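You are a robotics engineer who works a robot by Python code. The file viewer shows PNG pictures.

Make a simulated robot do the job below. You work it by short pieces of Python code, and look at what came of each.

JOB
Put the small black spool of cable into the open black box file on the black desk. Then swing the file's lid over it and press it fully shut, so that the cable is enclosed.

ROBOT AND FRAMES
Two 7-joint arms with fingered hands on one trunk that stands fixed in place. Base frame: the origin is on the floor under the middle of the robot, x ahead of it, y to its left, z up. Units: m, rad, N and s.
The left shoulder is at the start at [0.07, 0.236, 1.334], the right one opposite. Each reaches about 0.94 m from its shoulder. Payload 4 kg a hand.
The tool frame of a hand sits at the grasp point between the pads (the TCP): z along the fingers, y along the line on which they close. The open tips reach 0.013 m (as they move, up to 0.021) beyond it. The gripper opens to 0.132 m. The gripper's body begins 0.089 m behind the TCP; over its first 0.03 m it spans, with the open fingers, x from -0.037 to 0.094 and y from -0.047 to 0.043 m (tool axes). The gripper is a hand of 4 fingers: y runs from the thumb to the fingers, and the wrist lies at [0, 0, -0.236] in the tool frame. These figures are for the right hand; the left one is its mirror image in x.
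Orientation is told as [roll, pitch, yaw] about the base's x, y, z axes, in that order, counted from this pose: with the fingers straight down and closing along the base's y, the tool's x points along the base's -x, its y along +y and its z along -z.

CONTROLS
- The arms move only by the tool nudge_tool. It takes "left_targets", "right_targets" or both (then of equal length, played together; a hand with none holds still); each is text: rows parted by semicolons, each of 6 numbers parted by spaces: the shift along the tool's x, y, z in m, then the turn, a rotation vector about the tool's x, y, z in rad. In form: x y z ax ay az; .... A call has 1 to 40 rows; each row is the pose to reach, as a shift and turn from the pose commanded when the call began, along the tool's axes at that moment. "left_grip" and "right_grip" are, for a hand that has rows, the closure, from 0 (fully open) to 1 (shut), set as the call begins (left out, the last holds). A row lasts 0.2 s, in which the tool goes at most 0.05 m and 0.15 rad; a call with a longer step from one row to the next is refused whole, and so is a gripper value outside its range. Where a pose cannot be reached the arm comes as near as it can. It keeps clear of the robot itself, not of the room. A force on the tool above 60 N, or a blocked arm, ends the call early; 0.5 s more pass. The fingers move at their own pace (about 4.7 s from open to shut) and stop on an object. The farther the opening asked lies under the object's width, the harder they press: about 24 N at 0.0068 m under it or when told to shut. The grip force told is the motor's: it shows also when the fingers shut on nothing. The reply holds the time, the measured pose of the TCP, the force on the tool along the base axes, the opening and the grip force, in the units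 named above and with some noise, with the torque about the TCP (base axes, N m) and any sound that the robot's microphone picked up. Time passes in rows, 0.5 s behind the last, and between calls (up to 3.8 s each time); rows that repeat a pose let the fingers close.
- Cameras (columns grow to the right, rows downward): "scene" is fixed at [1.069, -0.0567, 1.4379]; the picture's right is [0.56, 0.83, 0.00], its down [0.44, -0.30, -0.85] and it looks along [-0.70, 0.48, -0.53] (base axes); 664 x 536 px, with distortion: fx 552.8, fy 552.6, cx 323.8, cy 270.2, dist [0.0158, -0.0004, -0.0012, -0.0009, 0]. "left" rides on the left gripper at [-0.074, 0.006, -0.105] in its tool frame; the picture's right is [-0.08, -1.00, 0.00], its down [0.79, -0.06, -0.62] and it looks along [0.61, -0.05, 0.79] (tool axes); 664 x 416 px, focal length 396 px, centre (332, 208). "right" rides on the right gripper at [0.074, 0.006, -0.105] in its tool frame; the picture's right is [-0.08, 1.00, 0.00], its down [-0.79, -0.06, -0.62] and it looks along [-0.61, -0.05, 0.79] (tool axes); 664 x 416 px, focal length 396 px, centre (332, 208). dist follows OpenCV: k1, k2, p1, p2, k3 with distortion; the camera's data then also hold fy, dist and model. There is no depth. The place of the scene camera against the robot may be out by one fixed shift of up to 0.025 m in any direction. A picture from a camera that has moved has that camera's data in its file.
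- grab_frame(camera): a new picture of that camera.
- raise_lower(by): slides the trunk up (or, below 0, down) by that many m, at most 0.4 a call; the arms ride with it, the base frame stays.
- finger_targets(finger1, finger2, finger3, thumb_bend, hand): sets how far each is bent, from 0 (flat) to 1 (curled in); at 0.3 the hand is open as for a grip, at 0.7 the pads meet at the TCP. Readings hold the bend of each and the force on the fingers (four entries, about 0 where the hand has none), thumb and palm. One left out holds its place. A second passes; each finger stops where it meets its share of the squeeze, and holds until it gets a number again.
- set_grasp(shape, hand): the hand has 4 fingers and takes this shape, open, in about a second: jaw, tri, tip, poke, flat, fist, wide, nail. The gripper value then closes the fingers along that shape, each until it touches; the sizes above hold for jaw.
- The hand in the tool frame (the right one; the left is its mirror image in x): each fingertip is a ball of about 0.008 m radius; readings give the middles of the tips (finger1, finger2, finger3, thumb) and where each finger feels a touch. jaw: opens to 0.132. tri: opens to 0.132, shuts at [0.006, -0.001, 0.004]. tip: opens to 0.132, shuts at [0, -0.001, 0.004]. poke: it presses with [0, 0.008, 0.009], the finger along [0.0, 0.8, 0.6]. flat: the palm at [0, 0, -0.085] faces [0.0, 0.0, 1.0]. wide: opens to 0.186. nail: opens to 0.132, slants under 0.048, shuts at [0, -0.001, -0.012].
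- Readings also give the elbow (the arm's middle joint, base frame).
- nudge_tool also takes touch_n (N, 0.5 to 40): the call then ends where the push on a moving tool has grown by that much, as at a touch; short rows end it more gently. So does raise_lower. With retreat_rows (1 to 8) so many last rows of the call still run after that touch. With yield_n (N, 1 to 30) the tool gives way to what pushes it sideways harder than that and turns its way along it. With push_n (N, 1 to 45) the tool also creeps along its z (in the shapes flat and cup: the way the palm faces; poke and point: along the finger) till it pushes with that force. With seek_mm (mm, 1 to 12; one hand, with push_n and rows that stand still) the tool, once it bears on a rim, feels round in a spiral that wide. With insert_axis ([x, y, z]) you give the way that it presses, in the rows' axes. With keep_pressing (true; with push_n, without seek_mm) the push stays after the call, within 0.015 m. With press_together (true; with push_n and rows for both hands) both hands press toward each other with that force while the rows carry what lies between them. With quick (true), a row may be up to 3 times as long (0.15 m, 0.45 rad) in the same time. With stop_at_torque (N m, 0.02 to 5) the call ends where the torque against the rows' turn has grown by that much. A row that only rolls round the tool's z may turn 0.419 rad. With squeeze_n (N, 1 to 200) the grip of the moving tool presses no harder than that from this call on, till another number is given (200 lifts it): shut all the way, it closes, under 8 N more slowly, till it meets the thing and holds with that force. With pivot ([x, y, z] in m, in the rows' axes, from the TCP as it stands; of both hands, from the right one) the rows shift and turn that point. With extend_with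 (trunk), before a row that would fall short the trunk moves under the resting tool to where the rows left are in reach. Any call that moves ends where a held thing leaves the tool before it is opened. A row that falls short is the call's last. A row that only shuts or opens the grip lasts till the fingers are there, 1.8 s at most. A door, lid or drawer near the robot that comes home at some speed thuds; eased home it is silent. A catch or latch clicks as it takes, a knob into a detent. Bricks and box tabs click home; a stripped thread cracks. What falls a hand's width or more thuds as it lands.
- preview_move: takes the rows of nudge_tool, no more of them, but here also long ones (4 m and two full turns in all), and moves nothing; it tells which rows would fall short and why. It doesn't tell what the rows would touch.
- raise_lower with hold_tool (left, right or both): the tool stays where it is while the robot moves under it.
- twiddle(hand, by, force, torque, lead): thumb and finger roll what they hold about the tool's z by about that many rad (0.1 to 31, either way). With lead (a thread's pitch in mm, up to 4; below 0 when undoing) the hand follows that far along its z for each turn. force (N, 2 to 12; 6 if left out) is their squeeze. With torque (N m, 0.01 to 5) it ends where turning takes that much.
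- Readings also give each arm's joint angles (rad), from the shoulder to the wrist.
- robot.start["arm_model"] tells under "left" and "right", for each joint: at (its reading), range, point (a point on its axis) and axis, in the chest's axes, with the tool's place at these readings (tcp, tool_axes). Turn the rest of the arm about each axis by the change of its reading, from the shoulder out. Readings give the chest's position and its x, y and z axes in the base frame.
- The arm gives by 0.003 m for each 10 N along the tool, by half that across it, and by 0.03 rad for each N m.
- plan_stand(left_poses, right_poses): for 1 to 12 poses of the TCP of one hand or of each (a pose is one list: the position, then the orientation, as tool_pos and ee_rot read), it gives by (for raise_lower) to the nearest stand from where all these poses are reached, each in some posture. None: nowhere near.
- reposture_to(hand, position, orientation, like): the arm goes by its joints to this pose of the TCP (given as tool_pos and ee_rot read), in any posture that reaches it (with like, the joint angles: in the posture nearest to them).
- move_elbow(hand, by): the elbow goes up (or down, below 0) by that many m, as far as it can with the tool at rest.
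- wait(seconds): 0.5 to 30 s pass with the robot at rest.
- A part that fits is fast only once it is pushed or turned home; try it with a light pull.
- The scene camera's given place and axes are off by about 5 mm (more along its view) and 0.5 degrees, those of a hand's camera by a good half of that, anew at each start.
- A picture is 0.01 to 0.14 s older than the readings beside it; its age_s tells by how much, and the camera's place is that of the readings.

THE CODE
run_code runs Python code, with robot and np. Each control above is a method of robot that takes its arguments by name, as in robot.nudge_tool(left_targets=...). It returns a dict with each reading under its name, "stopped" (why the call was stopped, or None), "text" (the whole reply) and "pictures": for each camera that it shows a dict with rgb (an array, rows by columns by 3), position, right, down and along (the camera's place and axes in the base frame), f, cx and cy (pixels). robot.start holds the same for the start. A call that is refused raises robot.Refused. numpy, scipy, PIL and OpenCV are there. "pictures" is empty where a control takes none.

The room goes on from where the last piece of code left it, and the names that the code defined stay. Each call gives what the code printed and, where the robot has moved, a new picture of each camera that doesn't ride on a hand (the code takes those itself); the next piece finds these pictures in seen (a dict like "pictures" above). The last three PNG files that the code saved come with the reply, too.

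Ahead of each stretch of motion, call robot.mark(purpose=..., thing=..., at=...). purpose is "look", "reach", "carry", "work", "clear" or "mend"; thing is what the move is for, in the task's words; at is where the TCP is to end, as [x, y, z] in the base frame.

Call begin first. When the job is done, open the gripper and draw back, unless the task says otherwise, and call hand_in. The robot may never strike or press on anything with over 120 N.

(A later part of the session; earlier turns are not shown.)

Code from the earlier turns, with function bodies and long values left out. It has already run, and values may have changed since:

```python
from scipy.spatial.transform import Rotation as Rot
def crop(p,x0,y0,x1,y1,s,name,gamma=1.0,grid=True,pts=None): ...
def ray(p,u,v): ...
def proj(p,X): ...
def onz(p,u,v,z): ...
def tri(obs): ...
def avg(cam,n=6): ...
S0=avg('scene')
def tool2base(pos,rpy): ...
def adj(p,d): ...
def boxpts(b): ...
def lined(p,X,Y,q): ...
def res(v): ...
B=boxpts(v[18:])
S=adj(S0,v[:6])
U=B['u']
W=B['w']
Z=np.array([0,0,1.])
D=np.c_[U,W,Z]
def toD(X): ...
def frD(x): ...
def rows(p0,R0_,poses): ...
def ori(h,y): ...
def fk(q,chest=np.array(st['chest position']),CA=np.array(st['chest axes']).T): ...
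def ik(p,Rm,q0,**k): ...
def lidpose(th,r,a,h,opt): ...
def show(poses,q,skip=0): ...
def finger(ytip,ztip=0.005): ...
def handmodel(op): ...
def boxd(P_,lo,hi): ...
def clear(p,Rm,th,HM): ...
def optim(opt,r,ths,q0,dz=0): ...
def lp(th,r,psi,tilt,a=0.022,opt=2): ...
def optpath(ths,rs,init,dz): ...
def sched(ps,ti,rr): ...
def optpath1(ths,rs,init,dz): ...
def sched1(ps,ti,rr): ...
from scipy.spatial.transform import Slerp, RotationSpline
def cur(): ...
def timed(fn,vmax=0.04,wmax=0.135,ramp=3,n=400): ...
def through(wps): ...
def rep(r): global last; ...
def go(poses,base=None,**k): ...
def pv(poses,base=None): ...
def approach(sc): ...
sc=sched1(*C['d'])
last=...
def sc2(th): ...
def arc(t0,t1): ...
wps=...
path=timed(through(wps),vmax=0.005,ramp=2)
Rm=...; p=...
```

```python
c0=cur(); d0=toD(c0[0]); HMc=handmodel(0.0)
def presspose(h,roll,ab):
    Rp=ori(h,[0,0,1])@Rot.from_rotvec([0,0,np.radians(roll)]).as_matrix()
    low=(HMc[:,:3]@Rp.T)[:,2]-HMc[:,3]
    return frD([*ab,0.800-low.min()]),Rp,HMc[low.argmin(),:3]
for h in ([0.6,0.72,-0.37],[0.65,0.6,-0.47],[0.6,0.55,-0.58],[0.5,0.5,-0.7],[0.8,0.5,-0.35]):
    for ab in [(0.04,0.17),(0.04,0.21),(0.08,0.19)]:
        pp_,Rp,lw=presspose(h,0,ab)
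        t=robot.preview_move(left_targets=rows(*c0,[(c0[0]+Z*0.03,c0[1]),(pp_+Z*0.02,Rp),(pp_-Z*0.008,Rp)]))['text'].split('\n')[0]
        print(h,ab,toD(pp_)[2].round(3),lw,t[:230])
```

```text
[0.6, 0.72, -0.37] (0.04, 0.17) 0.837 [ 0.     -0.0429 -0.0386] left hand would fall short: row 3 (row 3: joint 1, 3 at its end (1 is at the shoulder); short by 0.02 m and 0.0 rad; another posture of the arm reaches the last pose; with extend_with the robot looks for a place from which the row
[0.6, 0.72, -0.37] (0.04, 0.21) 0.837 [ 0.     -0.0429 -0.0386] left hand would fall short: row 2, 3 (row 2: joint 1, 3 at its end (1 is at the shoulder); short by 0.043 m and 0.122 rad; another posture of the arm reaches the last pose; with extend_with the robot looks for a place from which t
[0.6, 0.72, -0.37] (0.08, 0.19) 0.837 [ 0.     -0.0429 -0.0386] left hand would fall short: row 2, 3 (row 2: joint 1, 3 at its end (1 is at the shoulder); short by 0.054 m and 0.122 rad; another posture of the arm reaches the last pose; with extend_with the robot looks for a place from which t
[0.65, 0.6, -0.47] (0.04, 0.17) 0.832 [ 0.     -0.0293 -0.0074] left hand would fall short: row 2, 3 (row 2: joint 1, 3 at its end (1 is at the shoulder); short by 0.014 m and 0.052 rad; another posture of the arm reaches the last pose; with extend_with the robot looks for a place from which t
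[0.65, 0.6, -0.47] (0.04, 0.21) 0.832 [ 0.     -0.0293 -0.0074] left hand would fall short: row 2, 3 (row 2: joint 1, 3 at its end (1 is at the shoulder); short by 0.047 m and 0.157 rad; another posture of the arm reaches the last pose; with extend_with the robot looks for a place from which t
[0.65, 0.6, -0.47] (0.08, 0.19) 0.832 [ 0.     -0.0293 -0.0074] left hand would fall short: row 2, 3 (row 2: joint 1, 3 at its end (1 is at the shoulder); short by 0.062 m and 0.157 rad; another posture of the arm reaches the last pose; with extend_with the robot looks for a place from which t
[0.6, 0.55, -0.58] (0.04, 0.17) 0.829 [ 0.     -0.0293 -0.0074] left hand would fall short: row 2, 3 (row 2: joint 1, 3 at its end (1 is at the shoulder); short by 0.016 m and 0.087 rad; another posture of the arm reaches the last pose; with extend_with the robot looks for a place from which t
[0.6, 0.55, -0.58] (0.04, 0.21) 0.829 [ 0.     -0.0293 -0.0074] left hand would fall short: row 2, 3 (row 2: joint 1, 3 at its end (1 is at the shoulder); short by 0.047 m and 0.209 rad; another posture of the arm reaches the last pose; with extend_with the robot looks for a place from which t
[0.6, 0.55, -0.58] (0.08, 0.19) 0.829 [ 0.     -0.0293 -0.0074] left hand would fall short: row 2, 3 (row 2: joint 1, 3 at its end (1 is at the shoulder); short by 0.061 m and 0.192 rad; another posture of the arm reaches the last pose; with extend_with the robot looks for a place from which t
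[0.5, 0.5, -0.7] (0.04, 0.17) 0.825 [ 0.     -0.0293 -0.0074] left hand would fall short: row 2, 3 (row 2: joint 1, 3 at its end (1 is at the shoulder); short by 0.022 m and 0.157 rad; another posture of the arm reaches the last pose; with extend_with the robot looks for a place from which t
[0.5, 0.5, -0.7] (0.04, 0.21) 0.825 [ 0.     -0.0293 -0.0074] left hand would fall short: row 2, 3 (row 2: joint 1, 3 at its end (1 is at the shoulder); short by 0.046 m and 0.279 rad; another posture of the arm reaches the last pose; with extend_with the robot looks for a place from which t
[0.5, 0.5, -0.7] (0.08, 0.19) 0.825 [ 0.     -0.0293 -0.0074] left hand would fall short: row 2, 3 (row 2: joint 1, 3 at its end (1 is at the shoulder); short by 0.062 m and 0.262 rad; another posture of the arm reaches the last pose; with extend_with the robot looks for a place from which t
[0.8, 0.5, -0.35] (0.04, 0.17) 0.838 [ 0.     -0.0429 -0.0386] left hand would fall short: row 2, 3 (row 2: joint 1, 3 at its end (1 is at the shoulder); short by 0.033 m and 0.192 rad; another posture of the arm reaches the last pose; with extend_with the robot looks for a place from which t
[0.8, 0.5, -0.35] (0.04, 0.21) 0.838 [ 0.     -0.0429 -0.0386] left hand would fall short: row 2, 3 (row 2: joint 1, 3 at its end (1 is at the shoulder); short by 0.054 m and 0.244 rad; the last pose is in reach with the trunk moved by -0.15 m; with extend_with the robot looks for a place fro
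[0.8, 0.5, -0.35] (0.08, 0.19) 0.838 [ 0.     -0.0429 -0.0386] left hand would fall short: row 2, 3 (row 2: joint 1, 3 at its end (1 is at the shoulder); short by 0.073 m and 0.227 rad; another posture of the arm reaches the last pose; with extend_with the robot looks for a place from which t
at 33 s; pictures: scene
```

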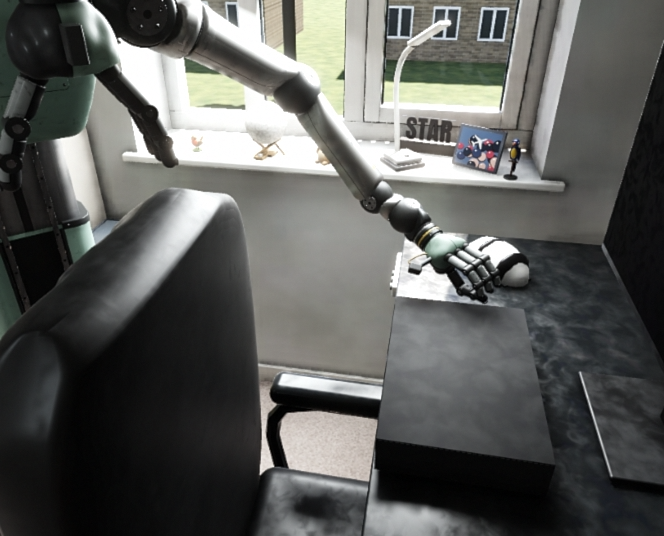

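```python
q0=np.array(last['left_joint angles']); kw=dict(chest=np.array(last['chest position']),CA=np.array(last['chest axes']).T)
print(toD(fk(q0,**kw)[0]),d0)
opts=[]
for h,y in [([0.25,0.5,-0.83],[1,0,0.3]),([0.25,0.5,-0.83],[0.7,-0.6,-0.15]),([0.25,0.5,-0.83],[0.6,0.6,0.5])]:
    Rp=ori(h,y); pa=frD([0.15,0.205,0.85])
    q1,e1,e2=ik(pa,Rp,np.array([1.5,0.6,2.3,0.7,0.9,-0.2,1.8]),**kw); print(h,y,q1.round(2),e1,e2)
    js=[fk(q0+(q1-q0)*s,**kw) for s in np.linspace(0,1,9)]
    for j in js: print('  ',toD(j[0]).round(3),(D.T@j[1][:,2]).round(2),'elb',toD(j[2][3]).round(2))
    pv([(j[0],j[1]) for j in js[1:]]+[(pa-Z*0.045,Rp)])
    sl=Slerp([0,1],Rot.from_matrix([c0[1],Rp]))
    for mid in ([0.05,0.13,0.93],[0.06,0.15,1.0],[0.06,0.17,1.06]):
        fn=through([c0,(frD([d0[0],d0[1]-0.01,0.87]),sl(0.1).as_matrix()),(frD(mid),sl(0.75).as_matrix()),(pa,Rp)])
        print(mid,end=' ');pv(timed(fn)+[(pa-Z*0.045,Rp)])
    opts.append((pa,Rp,q1))
```

```text
[-0.017   0.1674  0.8268] [-0.0161  0.1703  0.8227]
[0.25, 0.5, -0.83] [1, 0, 0.3] [ 1.6   0.4   2.57  1.13  0.52 -0.19  2.27] 2.658572865140867e-06 3.295607795469241e-05
   [-0.017  0.167  0.827] [ 0.59  0.72 -0.36] elb [-0.19 -0.25  1.16]
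   [-0.112  0.189  0.864] [ 0.48  0.74 -0.48] elb [-0.22 -0.23  1.23]
   [-0.169  0.214  0.916] [ 0.37  0.74 -0.56] elb [-0.21 -0.21  1.29]
   [-0.183  0.243  0.966] [ 0.29  0.74 -0.61] elb [-0.19 -0.19  1.34]
   [-0.158  0.271  1.001] [ 0.23  0.72 -0.65] elb [-0.14 -0.16  1.38]
   [-0.101  0.29   1.01 ] [ 0.21  0.7  -0.68] elb [-0.08 -0.13  1.4 ]
   [-0.023  0.291  0.986] [ 0.21  0.66 -0.72] elb [-0.   -0.12  1.39]
   [0.065 0.265 0.931] [ 0.22  0.6  -0.77] elb [ 0.07 -0.12  1.36]
   [0.15  0.205 0.85 ] [ 0.25  0.5  -0.83] elb [ 0.14 -0.13  1.32]
9 left hand would fall short: row 5, 6, 7, 8, 9 (row 5: joint 1, 3 at its end (1 is at the shoulder); short by 0.028 m and 0.052 rad; another posture of the arm reaches the last pose; with extend_with the robot looks for a place from which the rows are in reach)
[0.05, 0.13, 0.93] 13 left hand would fall short: row 8, 9, 10, 11, 12, 13 (row 8: joint 1, 3 at its end (1 is at the shoulder); short by 0.033 m and 0.087 rad; another posture of the arm reaches the last pose; with extend_with the robot looks for a place from which the rows are in reach)
[0.06, 0.15, 1.0] 14 every row is in reach
[0.06, 0.17, 1.06] 16 every row is in reach
[0.25, 0.5, -0.83] [0.7, -0.6, -0.15] [ 1.48  0.27  2.3   1.1   0.65 -0.33  1.7 ] 3.704467632365708e-06 2.7507835066785407e-05
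   [-0.017  0.167  0.827] [ 0.59  0.72 -0.36] elb [-0.19 -0.25  1.16]
   [-0.126  0.184  0.86 ] [ 0.46  0.73 -0.5 ] elb [-0.22 -0.23  1.23]
   [-0.195  0.208  0.914] [ 0.33  0.74 -0.59] elb [-0.21 -0.21  1.3 ]
   [-0.216  0.238  0.97 ] [ 0.23  0.74 -0.64] elb [-0.18 -0.18  1.35]
   [-0.193  0.269  1.011] [ 0.16  0.73 -0.66] elb [-0.12 -0.15  1.39]
   [-0.131  0.293  1.023] [ 0.14  0.72 -0.68] elb [-0.05 -0.13  1.4 ]
   [-0.044  0.297  0.999] [ 0.15  0.68 -0.72] elb [ 0.03 -0.12  1.38]
   [0.055 0.271 0.939] [ 0.2   0.61 -0.77] elb [ 0.11 -0.12  1.34]
   [0.15  0.205 0.85 ] [ 0.25  0.5  -0.83] elb [ 0.18 -0.15  1.29]
9 every row is in reach
[0.05, 0.13, 0.93] 17 left hand would fall short: row 12, 13, 14, 15, 16, 17 (row 12: joint 1, 3 at its end (1 is at the shoulder); short by 0.033 m and 0.122 rad; another posture of the arm reaches the last pose; with extend_with the robot looks for a place from which the rows are in reach)
[0.06, 0.15, 1.0] 17 every row is in reach
[0.06, 0.17, 1.06] 19 every row is in reach
[0.25, 0.5, -0.83] [0.6, 0.6, 0.5] [ 1.6   0.41  2.57  1.14  0.53 -0.19  3.  ] 0.0015837208618434554 0.01255878659743397
   [-0.017  0.167  0.827] [ 0.59  0.72 -0.36] elb [-0.19 -0.25  1.16]
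   [-0.112  0.189  0.864] [ 0.48  0.74 -0.48] elb [-0.22 -0.23  1.23]
   [-0.168  0.214  0.916] [ 0.38  0.74 -0.56] elb [-0.21 -0.21  1.29]
   [-0.182  0.243  0.966] [ 0.29  0.74 -0.61] elb [-0.19 -0.19  1.34]
   [-0.157  0.27   1.001] [ 0.24  0.72 -0.65] elb [-0.14 -0.16  1.38]
   [-0.101  0.289  1.009] [ 0.21  0.7  -0.68] elb [-0.08 -0.13  1.4 ]
   [-0.022  0.29   0.986] [ 0.21  0.66 -0.72] elb [-0.   -0.12  1.39]
   [0.065 0.264 0.931] [ 0.23  0.6  -0.77] elb [ 0.07 -0.12  1.36]
   [0.149 0.204 0.851] [ 0.26  0.5  -0.83] elb [ 0.14 -0.13  1.32]
9 left hand would fall short: row 5, 6, 7, 8, 9 (row 5: joint 1, 3 at its end (1 is at the shoulder); short by 0.026 m and 0.017 rad; another posture of the arm reaches the last pose; with extend_with the robot looks for a place from which the rows are in reach)
[0.05, 0.13, 0.93] 12 left hand would fall short: row 7, 8, 9, 10, 11, 12 (row 7: joint 1, 3 at its end (1 is at the shoulder); short by 0.039 m and 0.07 rad; another posture of the arm reaches the last pose; with extend_with the robot looks for a place from which the rows are in reach)
[0.06, 0.15, 1.0] 13 left hand would fall short: row 13 (row 13: joint 3, 7 at its end (1 is at the shoulder); short by 0.045 m and 0.0 rad; another posture of the arm reaches the last pose; with extend_with the robot looks for a place from which the rows are in reach)
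[0.06, 0.17, 1.06] 16 left hand would fall short: row 16 (row 16: joint 3, 7 at its end (1 is at the shoulder); short by 0.045 m and 0.0 rad; another posture of the arm reaches the last pose; with extend_with the robot looks for a place from which the rows are in reach)
at 33 s; pictures: scene
```

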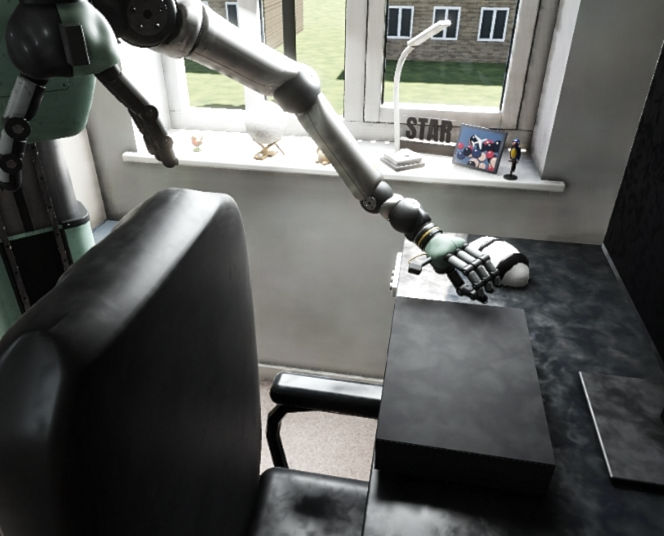

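```python
Rp=ori([0.22,0.48,-0.85],[1,0,0.26]); pa=frD([0.16,0.222,0.838])
sl=Slerp([0,1],Rot.from_matrix([c0[1],Rp]))
path=timed(through([c0,(frD([d0[0],d0[1]-0.01,0.87]),sl(0.1).as_matrix()),(frD([0.06,0.15,1.01]),sl(0.75).as_matrix()),(pa,Rp)]),vmax=0.035)
low=(HMc[:,:3]@Rp.T)[:,2]-HMc[:,3]; print(low.min(),HMc[low.argmin()],low[-4:])
if pv(path+[(pa-Z*0.03,Rp)]):
    robot.mark(purpose='reach',thing="box file's lid near its free edge",at=pa.tolist())
    r=go(path,left_grip=0.97)
    if not r['stopped'] and np.linalg.norm(cur()[0]-pa)<0.008:
        robot.mark(purpose='work',thing="box file's lid: press it fully shut",at=(pa-Z*0.018).tolist())
        r=go([(pa-Z*d,Rp) for d in np.r_[0.004,0.008,np.arange(0.010,0.0301,0.0015)]],base=(pa,Rp),touch_n=10)
    L9=avg('left',3); crop(L9,0,0,664,416,2,'a.png',0.6)
    S9=avg('scene',4); crop(S9,340,200,600,520,4,'b.png',0.5,pts=[proj(S,B[k]) for k in 'ABCD'])
    p,Rm=cur(); print([toD(p+Rm@np.array(t)) for t in last['left_fingertips']])
```

```text
-0.020918568225639304 [-0.023  0.008  0.005  0.008  1.   ] [0.0592 0.0311 0.1029 0.1405]
16 every row is in reach
stopped None t 36.0 desk pos [0.1614 0.2218 0.8391] h [ 0.2193  0.4805 -0.8491] y [0.9678 0.0027 0.2515]
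time: 36.0
left_tool_pos: [0.6463, 0.6247, 0.8391]
left_ee_rot: [0.288, 0.483, -2.217]
left_force: [-0.1, 0.4, 0.0]
left_torque: [-0.02, 0.01, 0.01]
left_grip_width: 0.0035
left_grip_force: 0.0
left_shape: jaw
left_bend: [0.69, 0.69, 0.69, 0.69]
left_finger forces: [0.0, 0.1, 0.0, 0.0, 0.0, 0.0]
left_fingertips: [[-0.0231, 0.0096, 0.0053], [-0.0005, 0.0098, 0.0057], [0.0237, 0.0097, 0.0055], [0.0002, -0.012, 0.004]]
left_joint angles: [1.515, 0.353, 2.461, 0.998, 0.56, -0.143, 2.429]
left_elbow: [0.3861, 0.3774, 1.2889]
right_tool_pos: [0.4846, 0.0403, 1.2331]
right_force: [-0.4, -0.8, 0.1]
left joints allow a turn about the tool's z of: [6.283, -0.524]
trunk travel left (down, up): [-0.813, 0.127]
chest position: [0.0048, 0.0024, 1.3324]
chest axes: [[1.0, 0.0, -0.004], [0.0, 1.0, -0.0018], [0.004, 0.0018, 1.0]]
stopped stopped in row 10 (left hand): the force on the tool changed by as much as was asked; the commanded pose now lies on the row's line, as far along as the tool got t 38.5 desk pos [0.1612 0.2237 0.8257] h [ 0.2269  0.4778 -0.8487] y [ 0.9662 -0.0008  0.2579]
time: 38.5
left_tool_pos: [0.6475, 0.6262, 0.8257]
left_ee_rot: [0.295, 0.48, -2.218]
left_force: [0.3, 0.4, 2.2]
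left_torque: [-0.04, 0.05, -0.03]
left_grip_width: 0.0035
left_grip_force: 0.1
left_shape: jaw
left_bend: [0.68, 0.69, 0.69, 0.69]
left_finger forces: [3.1, 0.2, 0.0, 0.1, 0.0, 0.0]
left_fingertips: [[-0.0239, 0.0095, 0.0053], [-0.0005, 0.0098, 0.0057], [0.0237, 0.0097, 0.0055], [0.0002, -0.012, 0.004]]
left_touch: [[-0.0283, 0.0088, 0.0156], -, -, -]
left_joint angles: [1.426, 0.326, 2.358, 0.92, 0.609, -0.197, 2.564]
left_elbow: [0.3832, 0.3673, 1.267]
right_tool_pos: [0.485, 0.0404, 1.2327]
right_force: [0.0, -0.5, -1.1]
left joints allow a turn about the tool's z of: [6.283, -0.524]
trunk travel left (down, up): [-0.813, 0.127]
chest position: [0.0057, 0.0022, 1.3335]
chest axes: [[1.0, 0.0, -0.0034], [0.0, 1.0, -0.0013], [0.0034, 0.0013, 1.0]]
stopped in row 10 (left hand): the force on the tool changed by as much as was asked; the commanded pose now lies on the row's line, as far along as the tool got
[array([0.1745, 0.2052, 0.8126]), array([0.172 , 0.226 , 0.8232]), array([0.1689, 0.2471, 0.8345]), array([0.1504, 0.2258, 0.8193])]
at 38 s; pictures: scene, a.png, b.png
```

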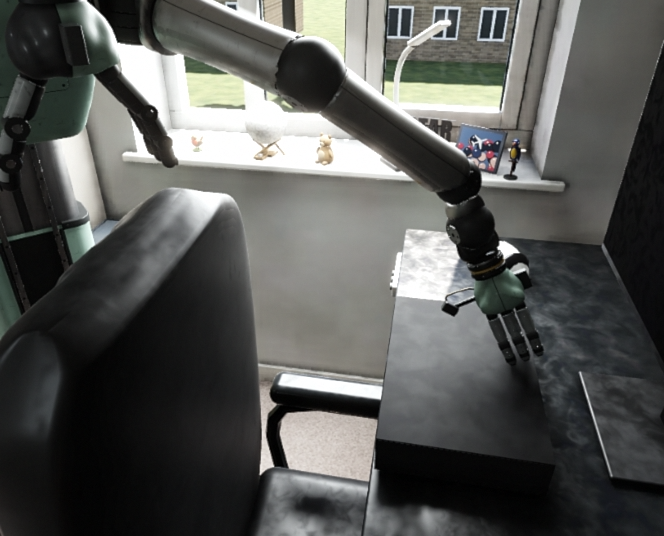

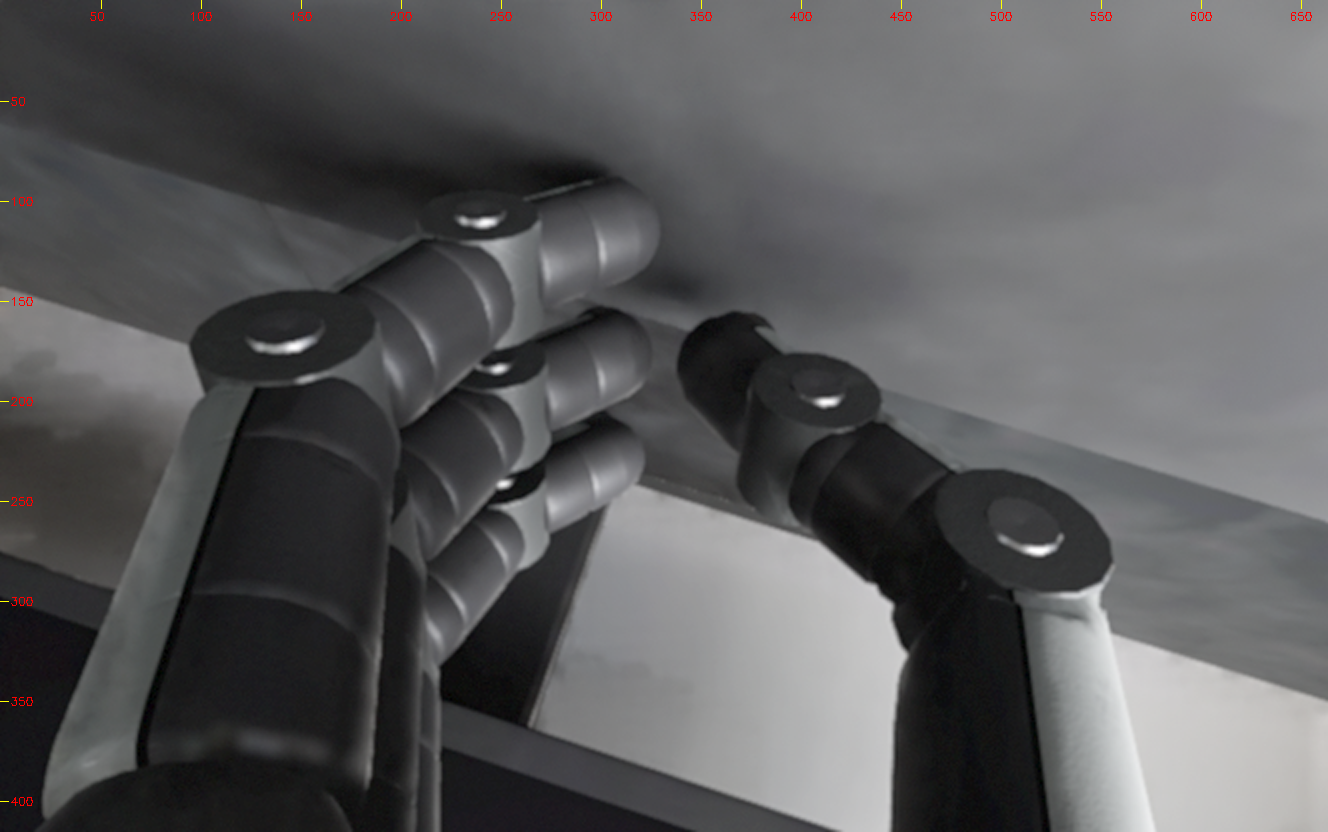

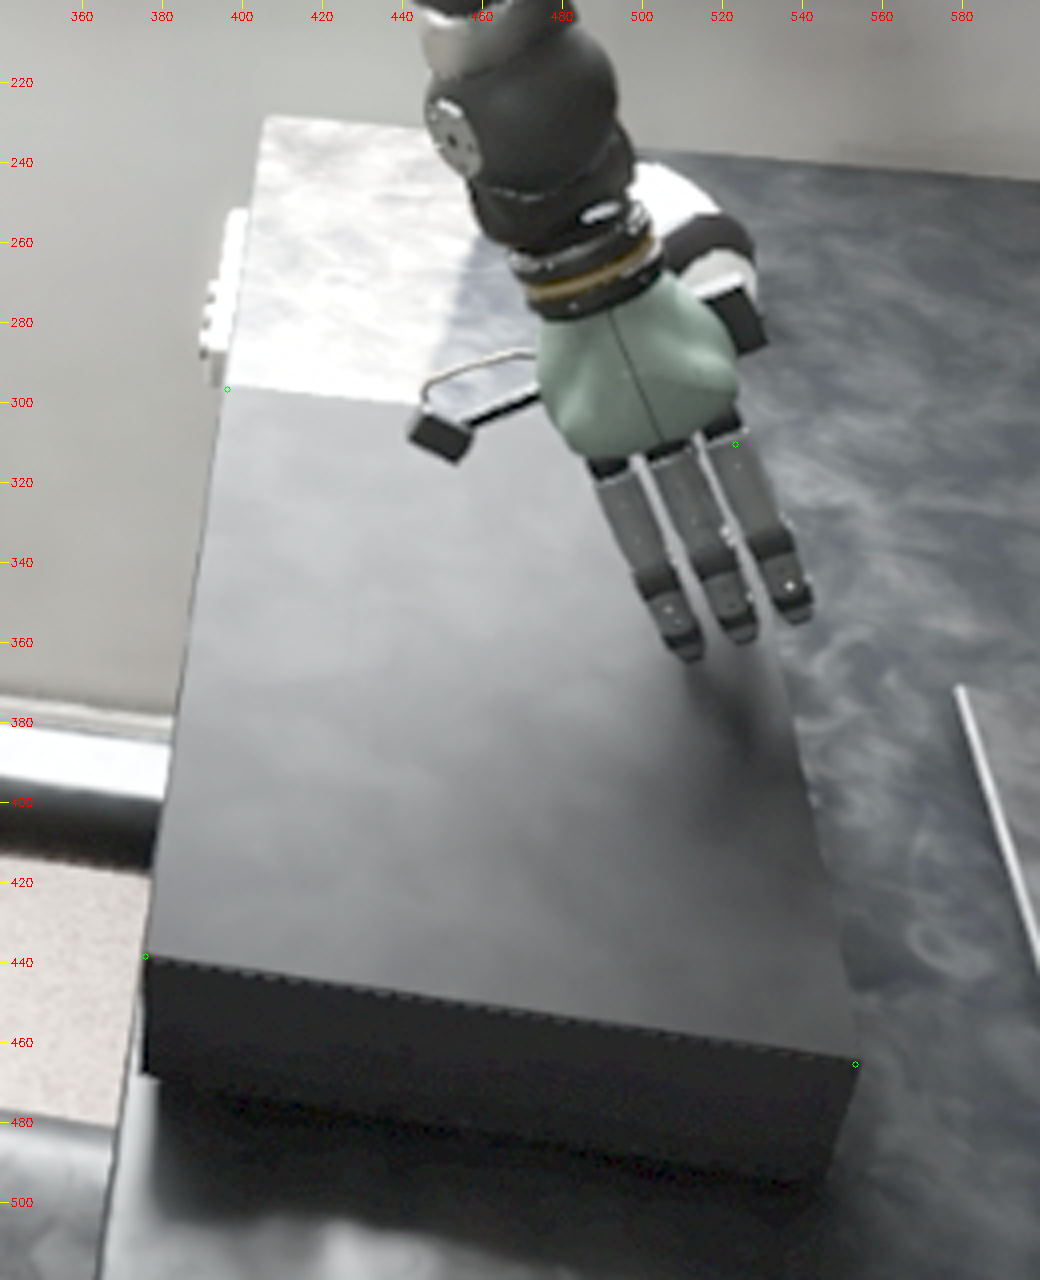

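```python
c0=cur(); pe=frD([0.11,0.11,1.02])
path=timed(through([c0,(c0[0]+Z*0.06-W*0.012,c0[1]),(pe,c0[1])]),vmax=0.04,ramp=2)
if pv(path):
    robot.mark(purpose='clear',thing='shut box file',at=pe.tolist())
    go(path,left_grip=0.0)
    L10=avg('left',3); crop(L10,0,0,664,416,2,'a.png',0.7)
    S10=avg('scene',6); crop(S10,360,420,570,510,6,'b.png',0.45,pts=[proj(S,B[k]) for k in 'ABCD'])
    crop(S0,360,420,570,510,6,'c.png',0.45,pts=[proj(S,B[k]) for k in 'ABCD'])
```

```text
8 every row is in reach
stopped None t 40.6 desk pos [0.1114 0.1087 1.019 ] h [ 0.2193  0.4796 -0.8496] y [ 0.9683 -0.0002  0.2498]
time: 40.6
left_tool_pos: [0.531, 0.5801, 1.019]
left_ee_rot: [0.286, 0.483, -2.221]
left_force: [0.2, -0.1, -0.7]
left_torque: [0.0, 0.0, 0.01]
left_grip_width: 0.1255
left_grip_force: 0.1
left_shape: jaw
left_bend: [0.3, 0.31, 0.31, 0.33]
left_finger forces: [0.0, 0.0, 0.0, 0.0, 0.0, 0.0]
left_fingertips: [[-0.0229, 0.0751, 0.0053], [0.0, 0.0728, 0.0047], [0.0228, 0.0708, 0.006], [0.0005, -0.0725, 0.0044]]
left_joint angles: [1.932, 0.059, 2.059, 1.827, 0.956, -0.332, 2.129]
left_elbow: [0.3945, 0.2839, 1.4433]
right_tool_pos: [0.4849, 0.0423, 1.2316]
right_force: [0.9, 0.2, -0.1]
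left joints allow a turn about the tool's z of: [5.411, -1.222]
trunk travel left (down, up): [-0.813, 0.127]
chest position: [0.005, 0.0025, 1.334]
chest axes: [[1.0, 0.0, -0.004], [0.0, 1.0, -0.0016], [0.004, 0.0016, 1.0]]
at 41 s; pictures: scene, a.png, b.png, c.png
```

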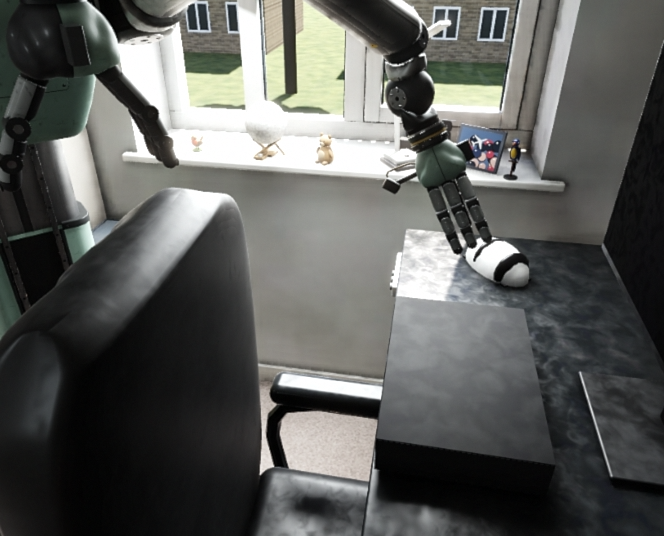

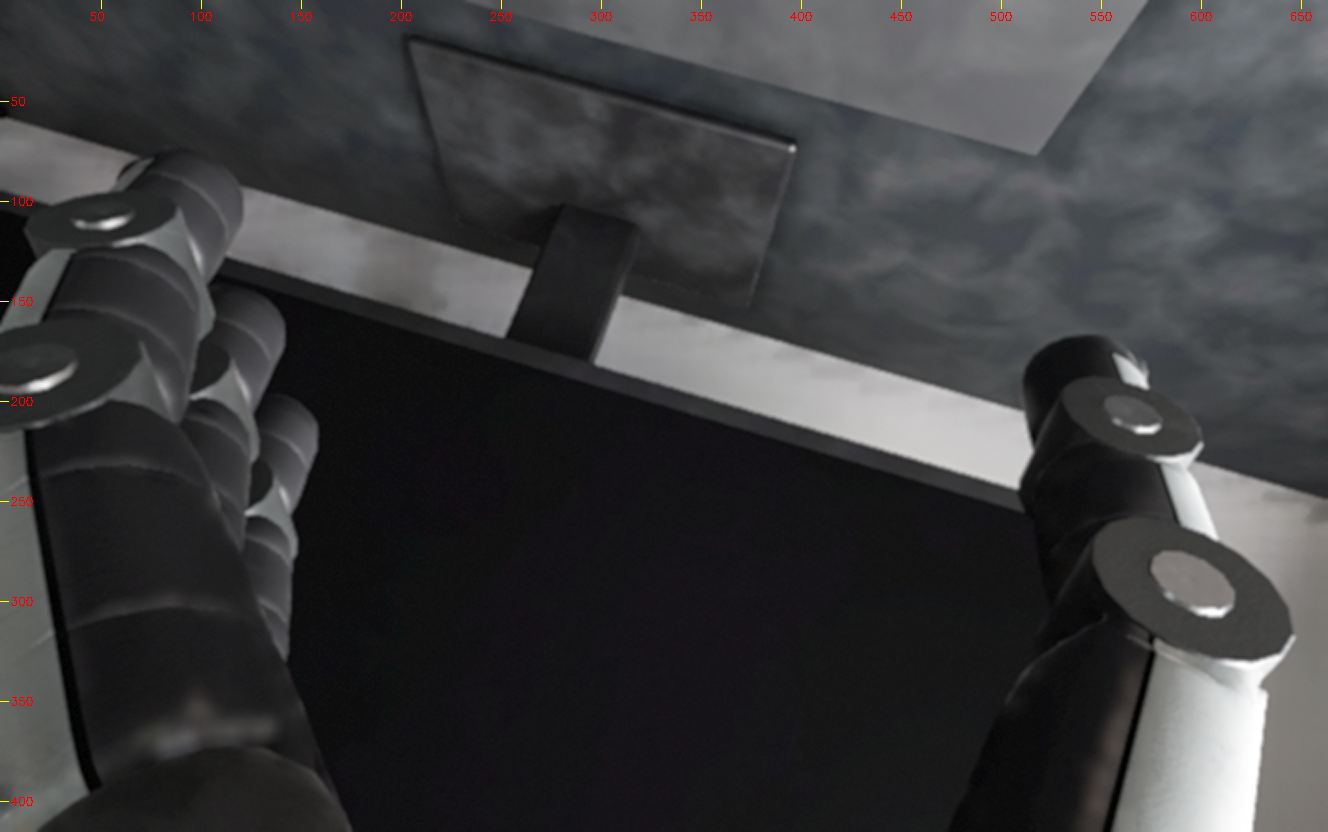

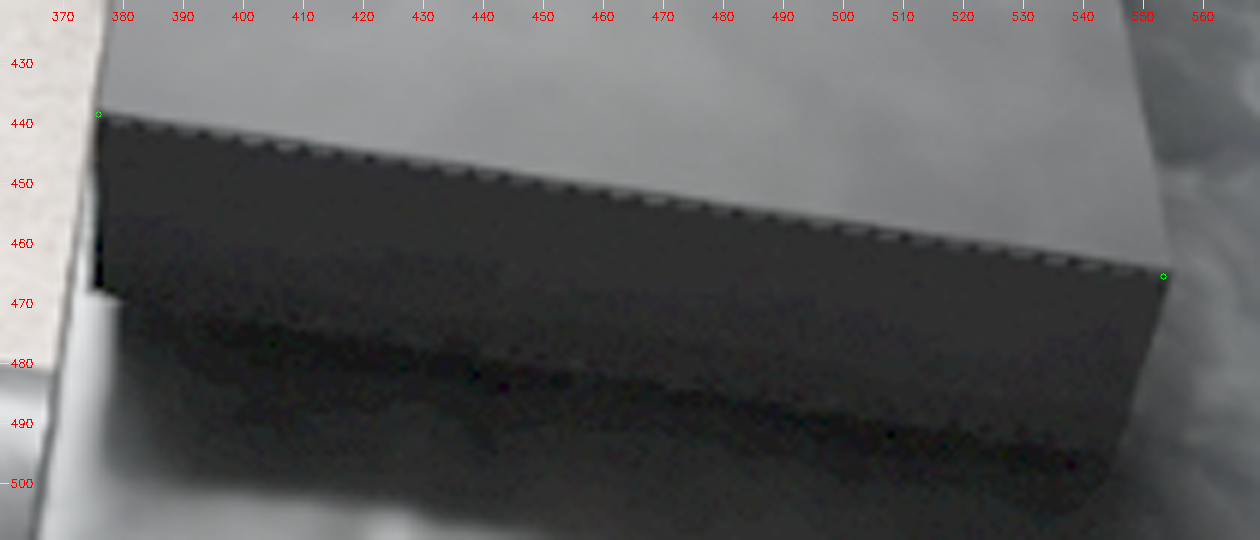

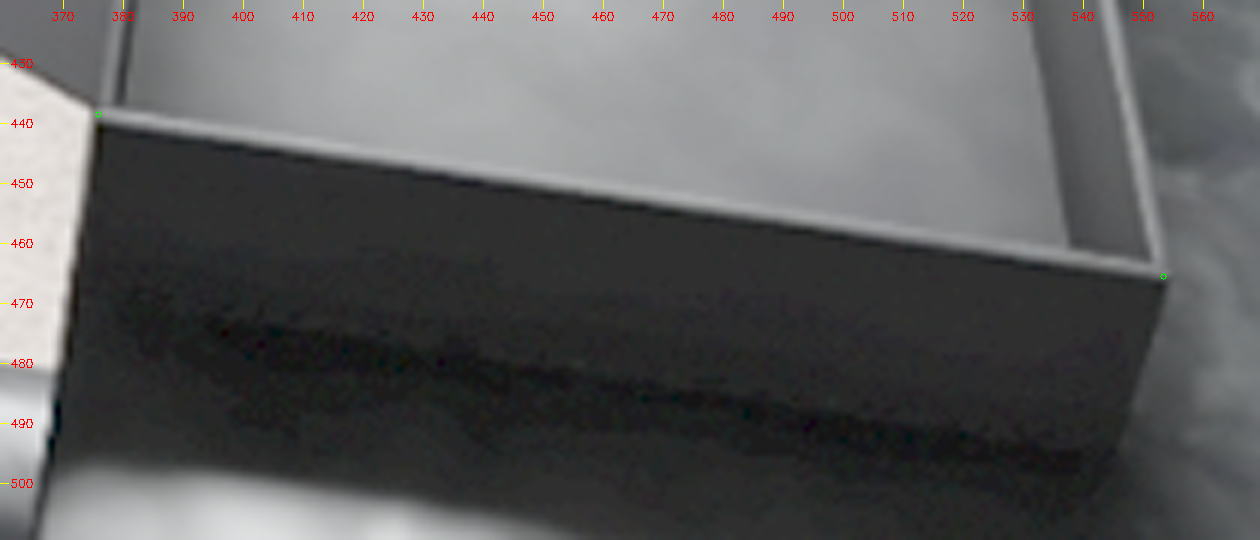

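Request:
hand_in()

```text
Handed in.
```

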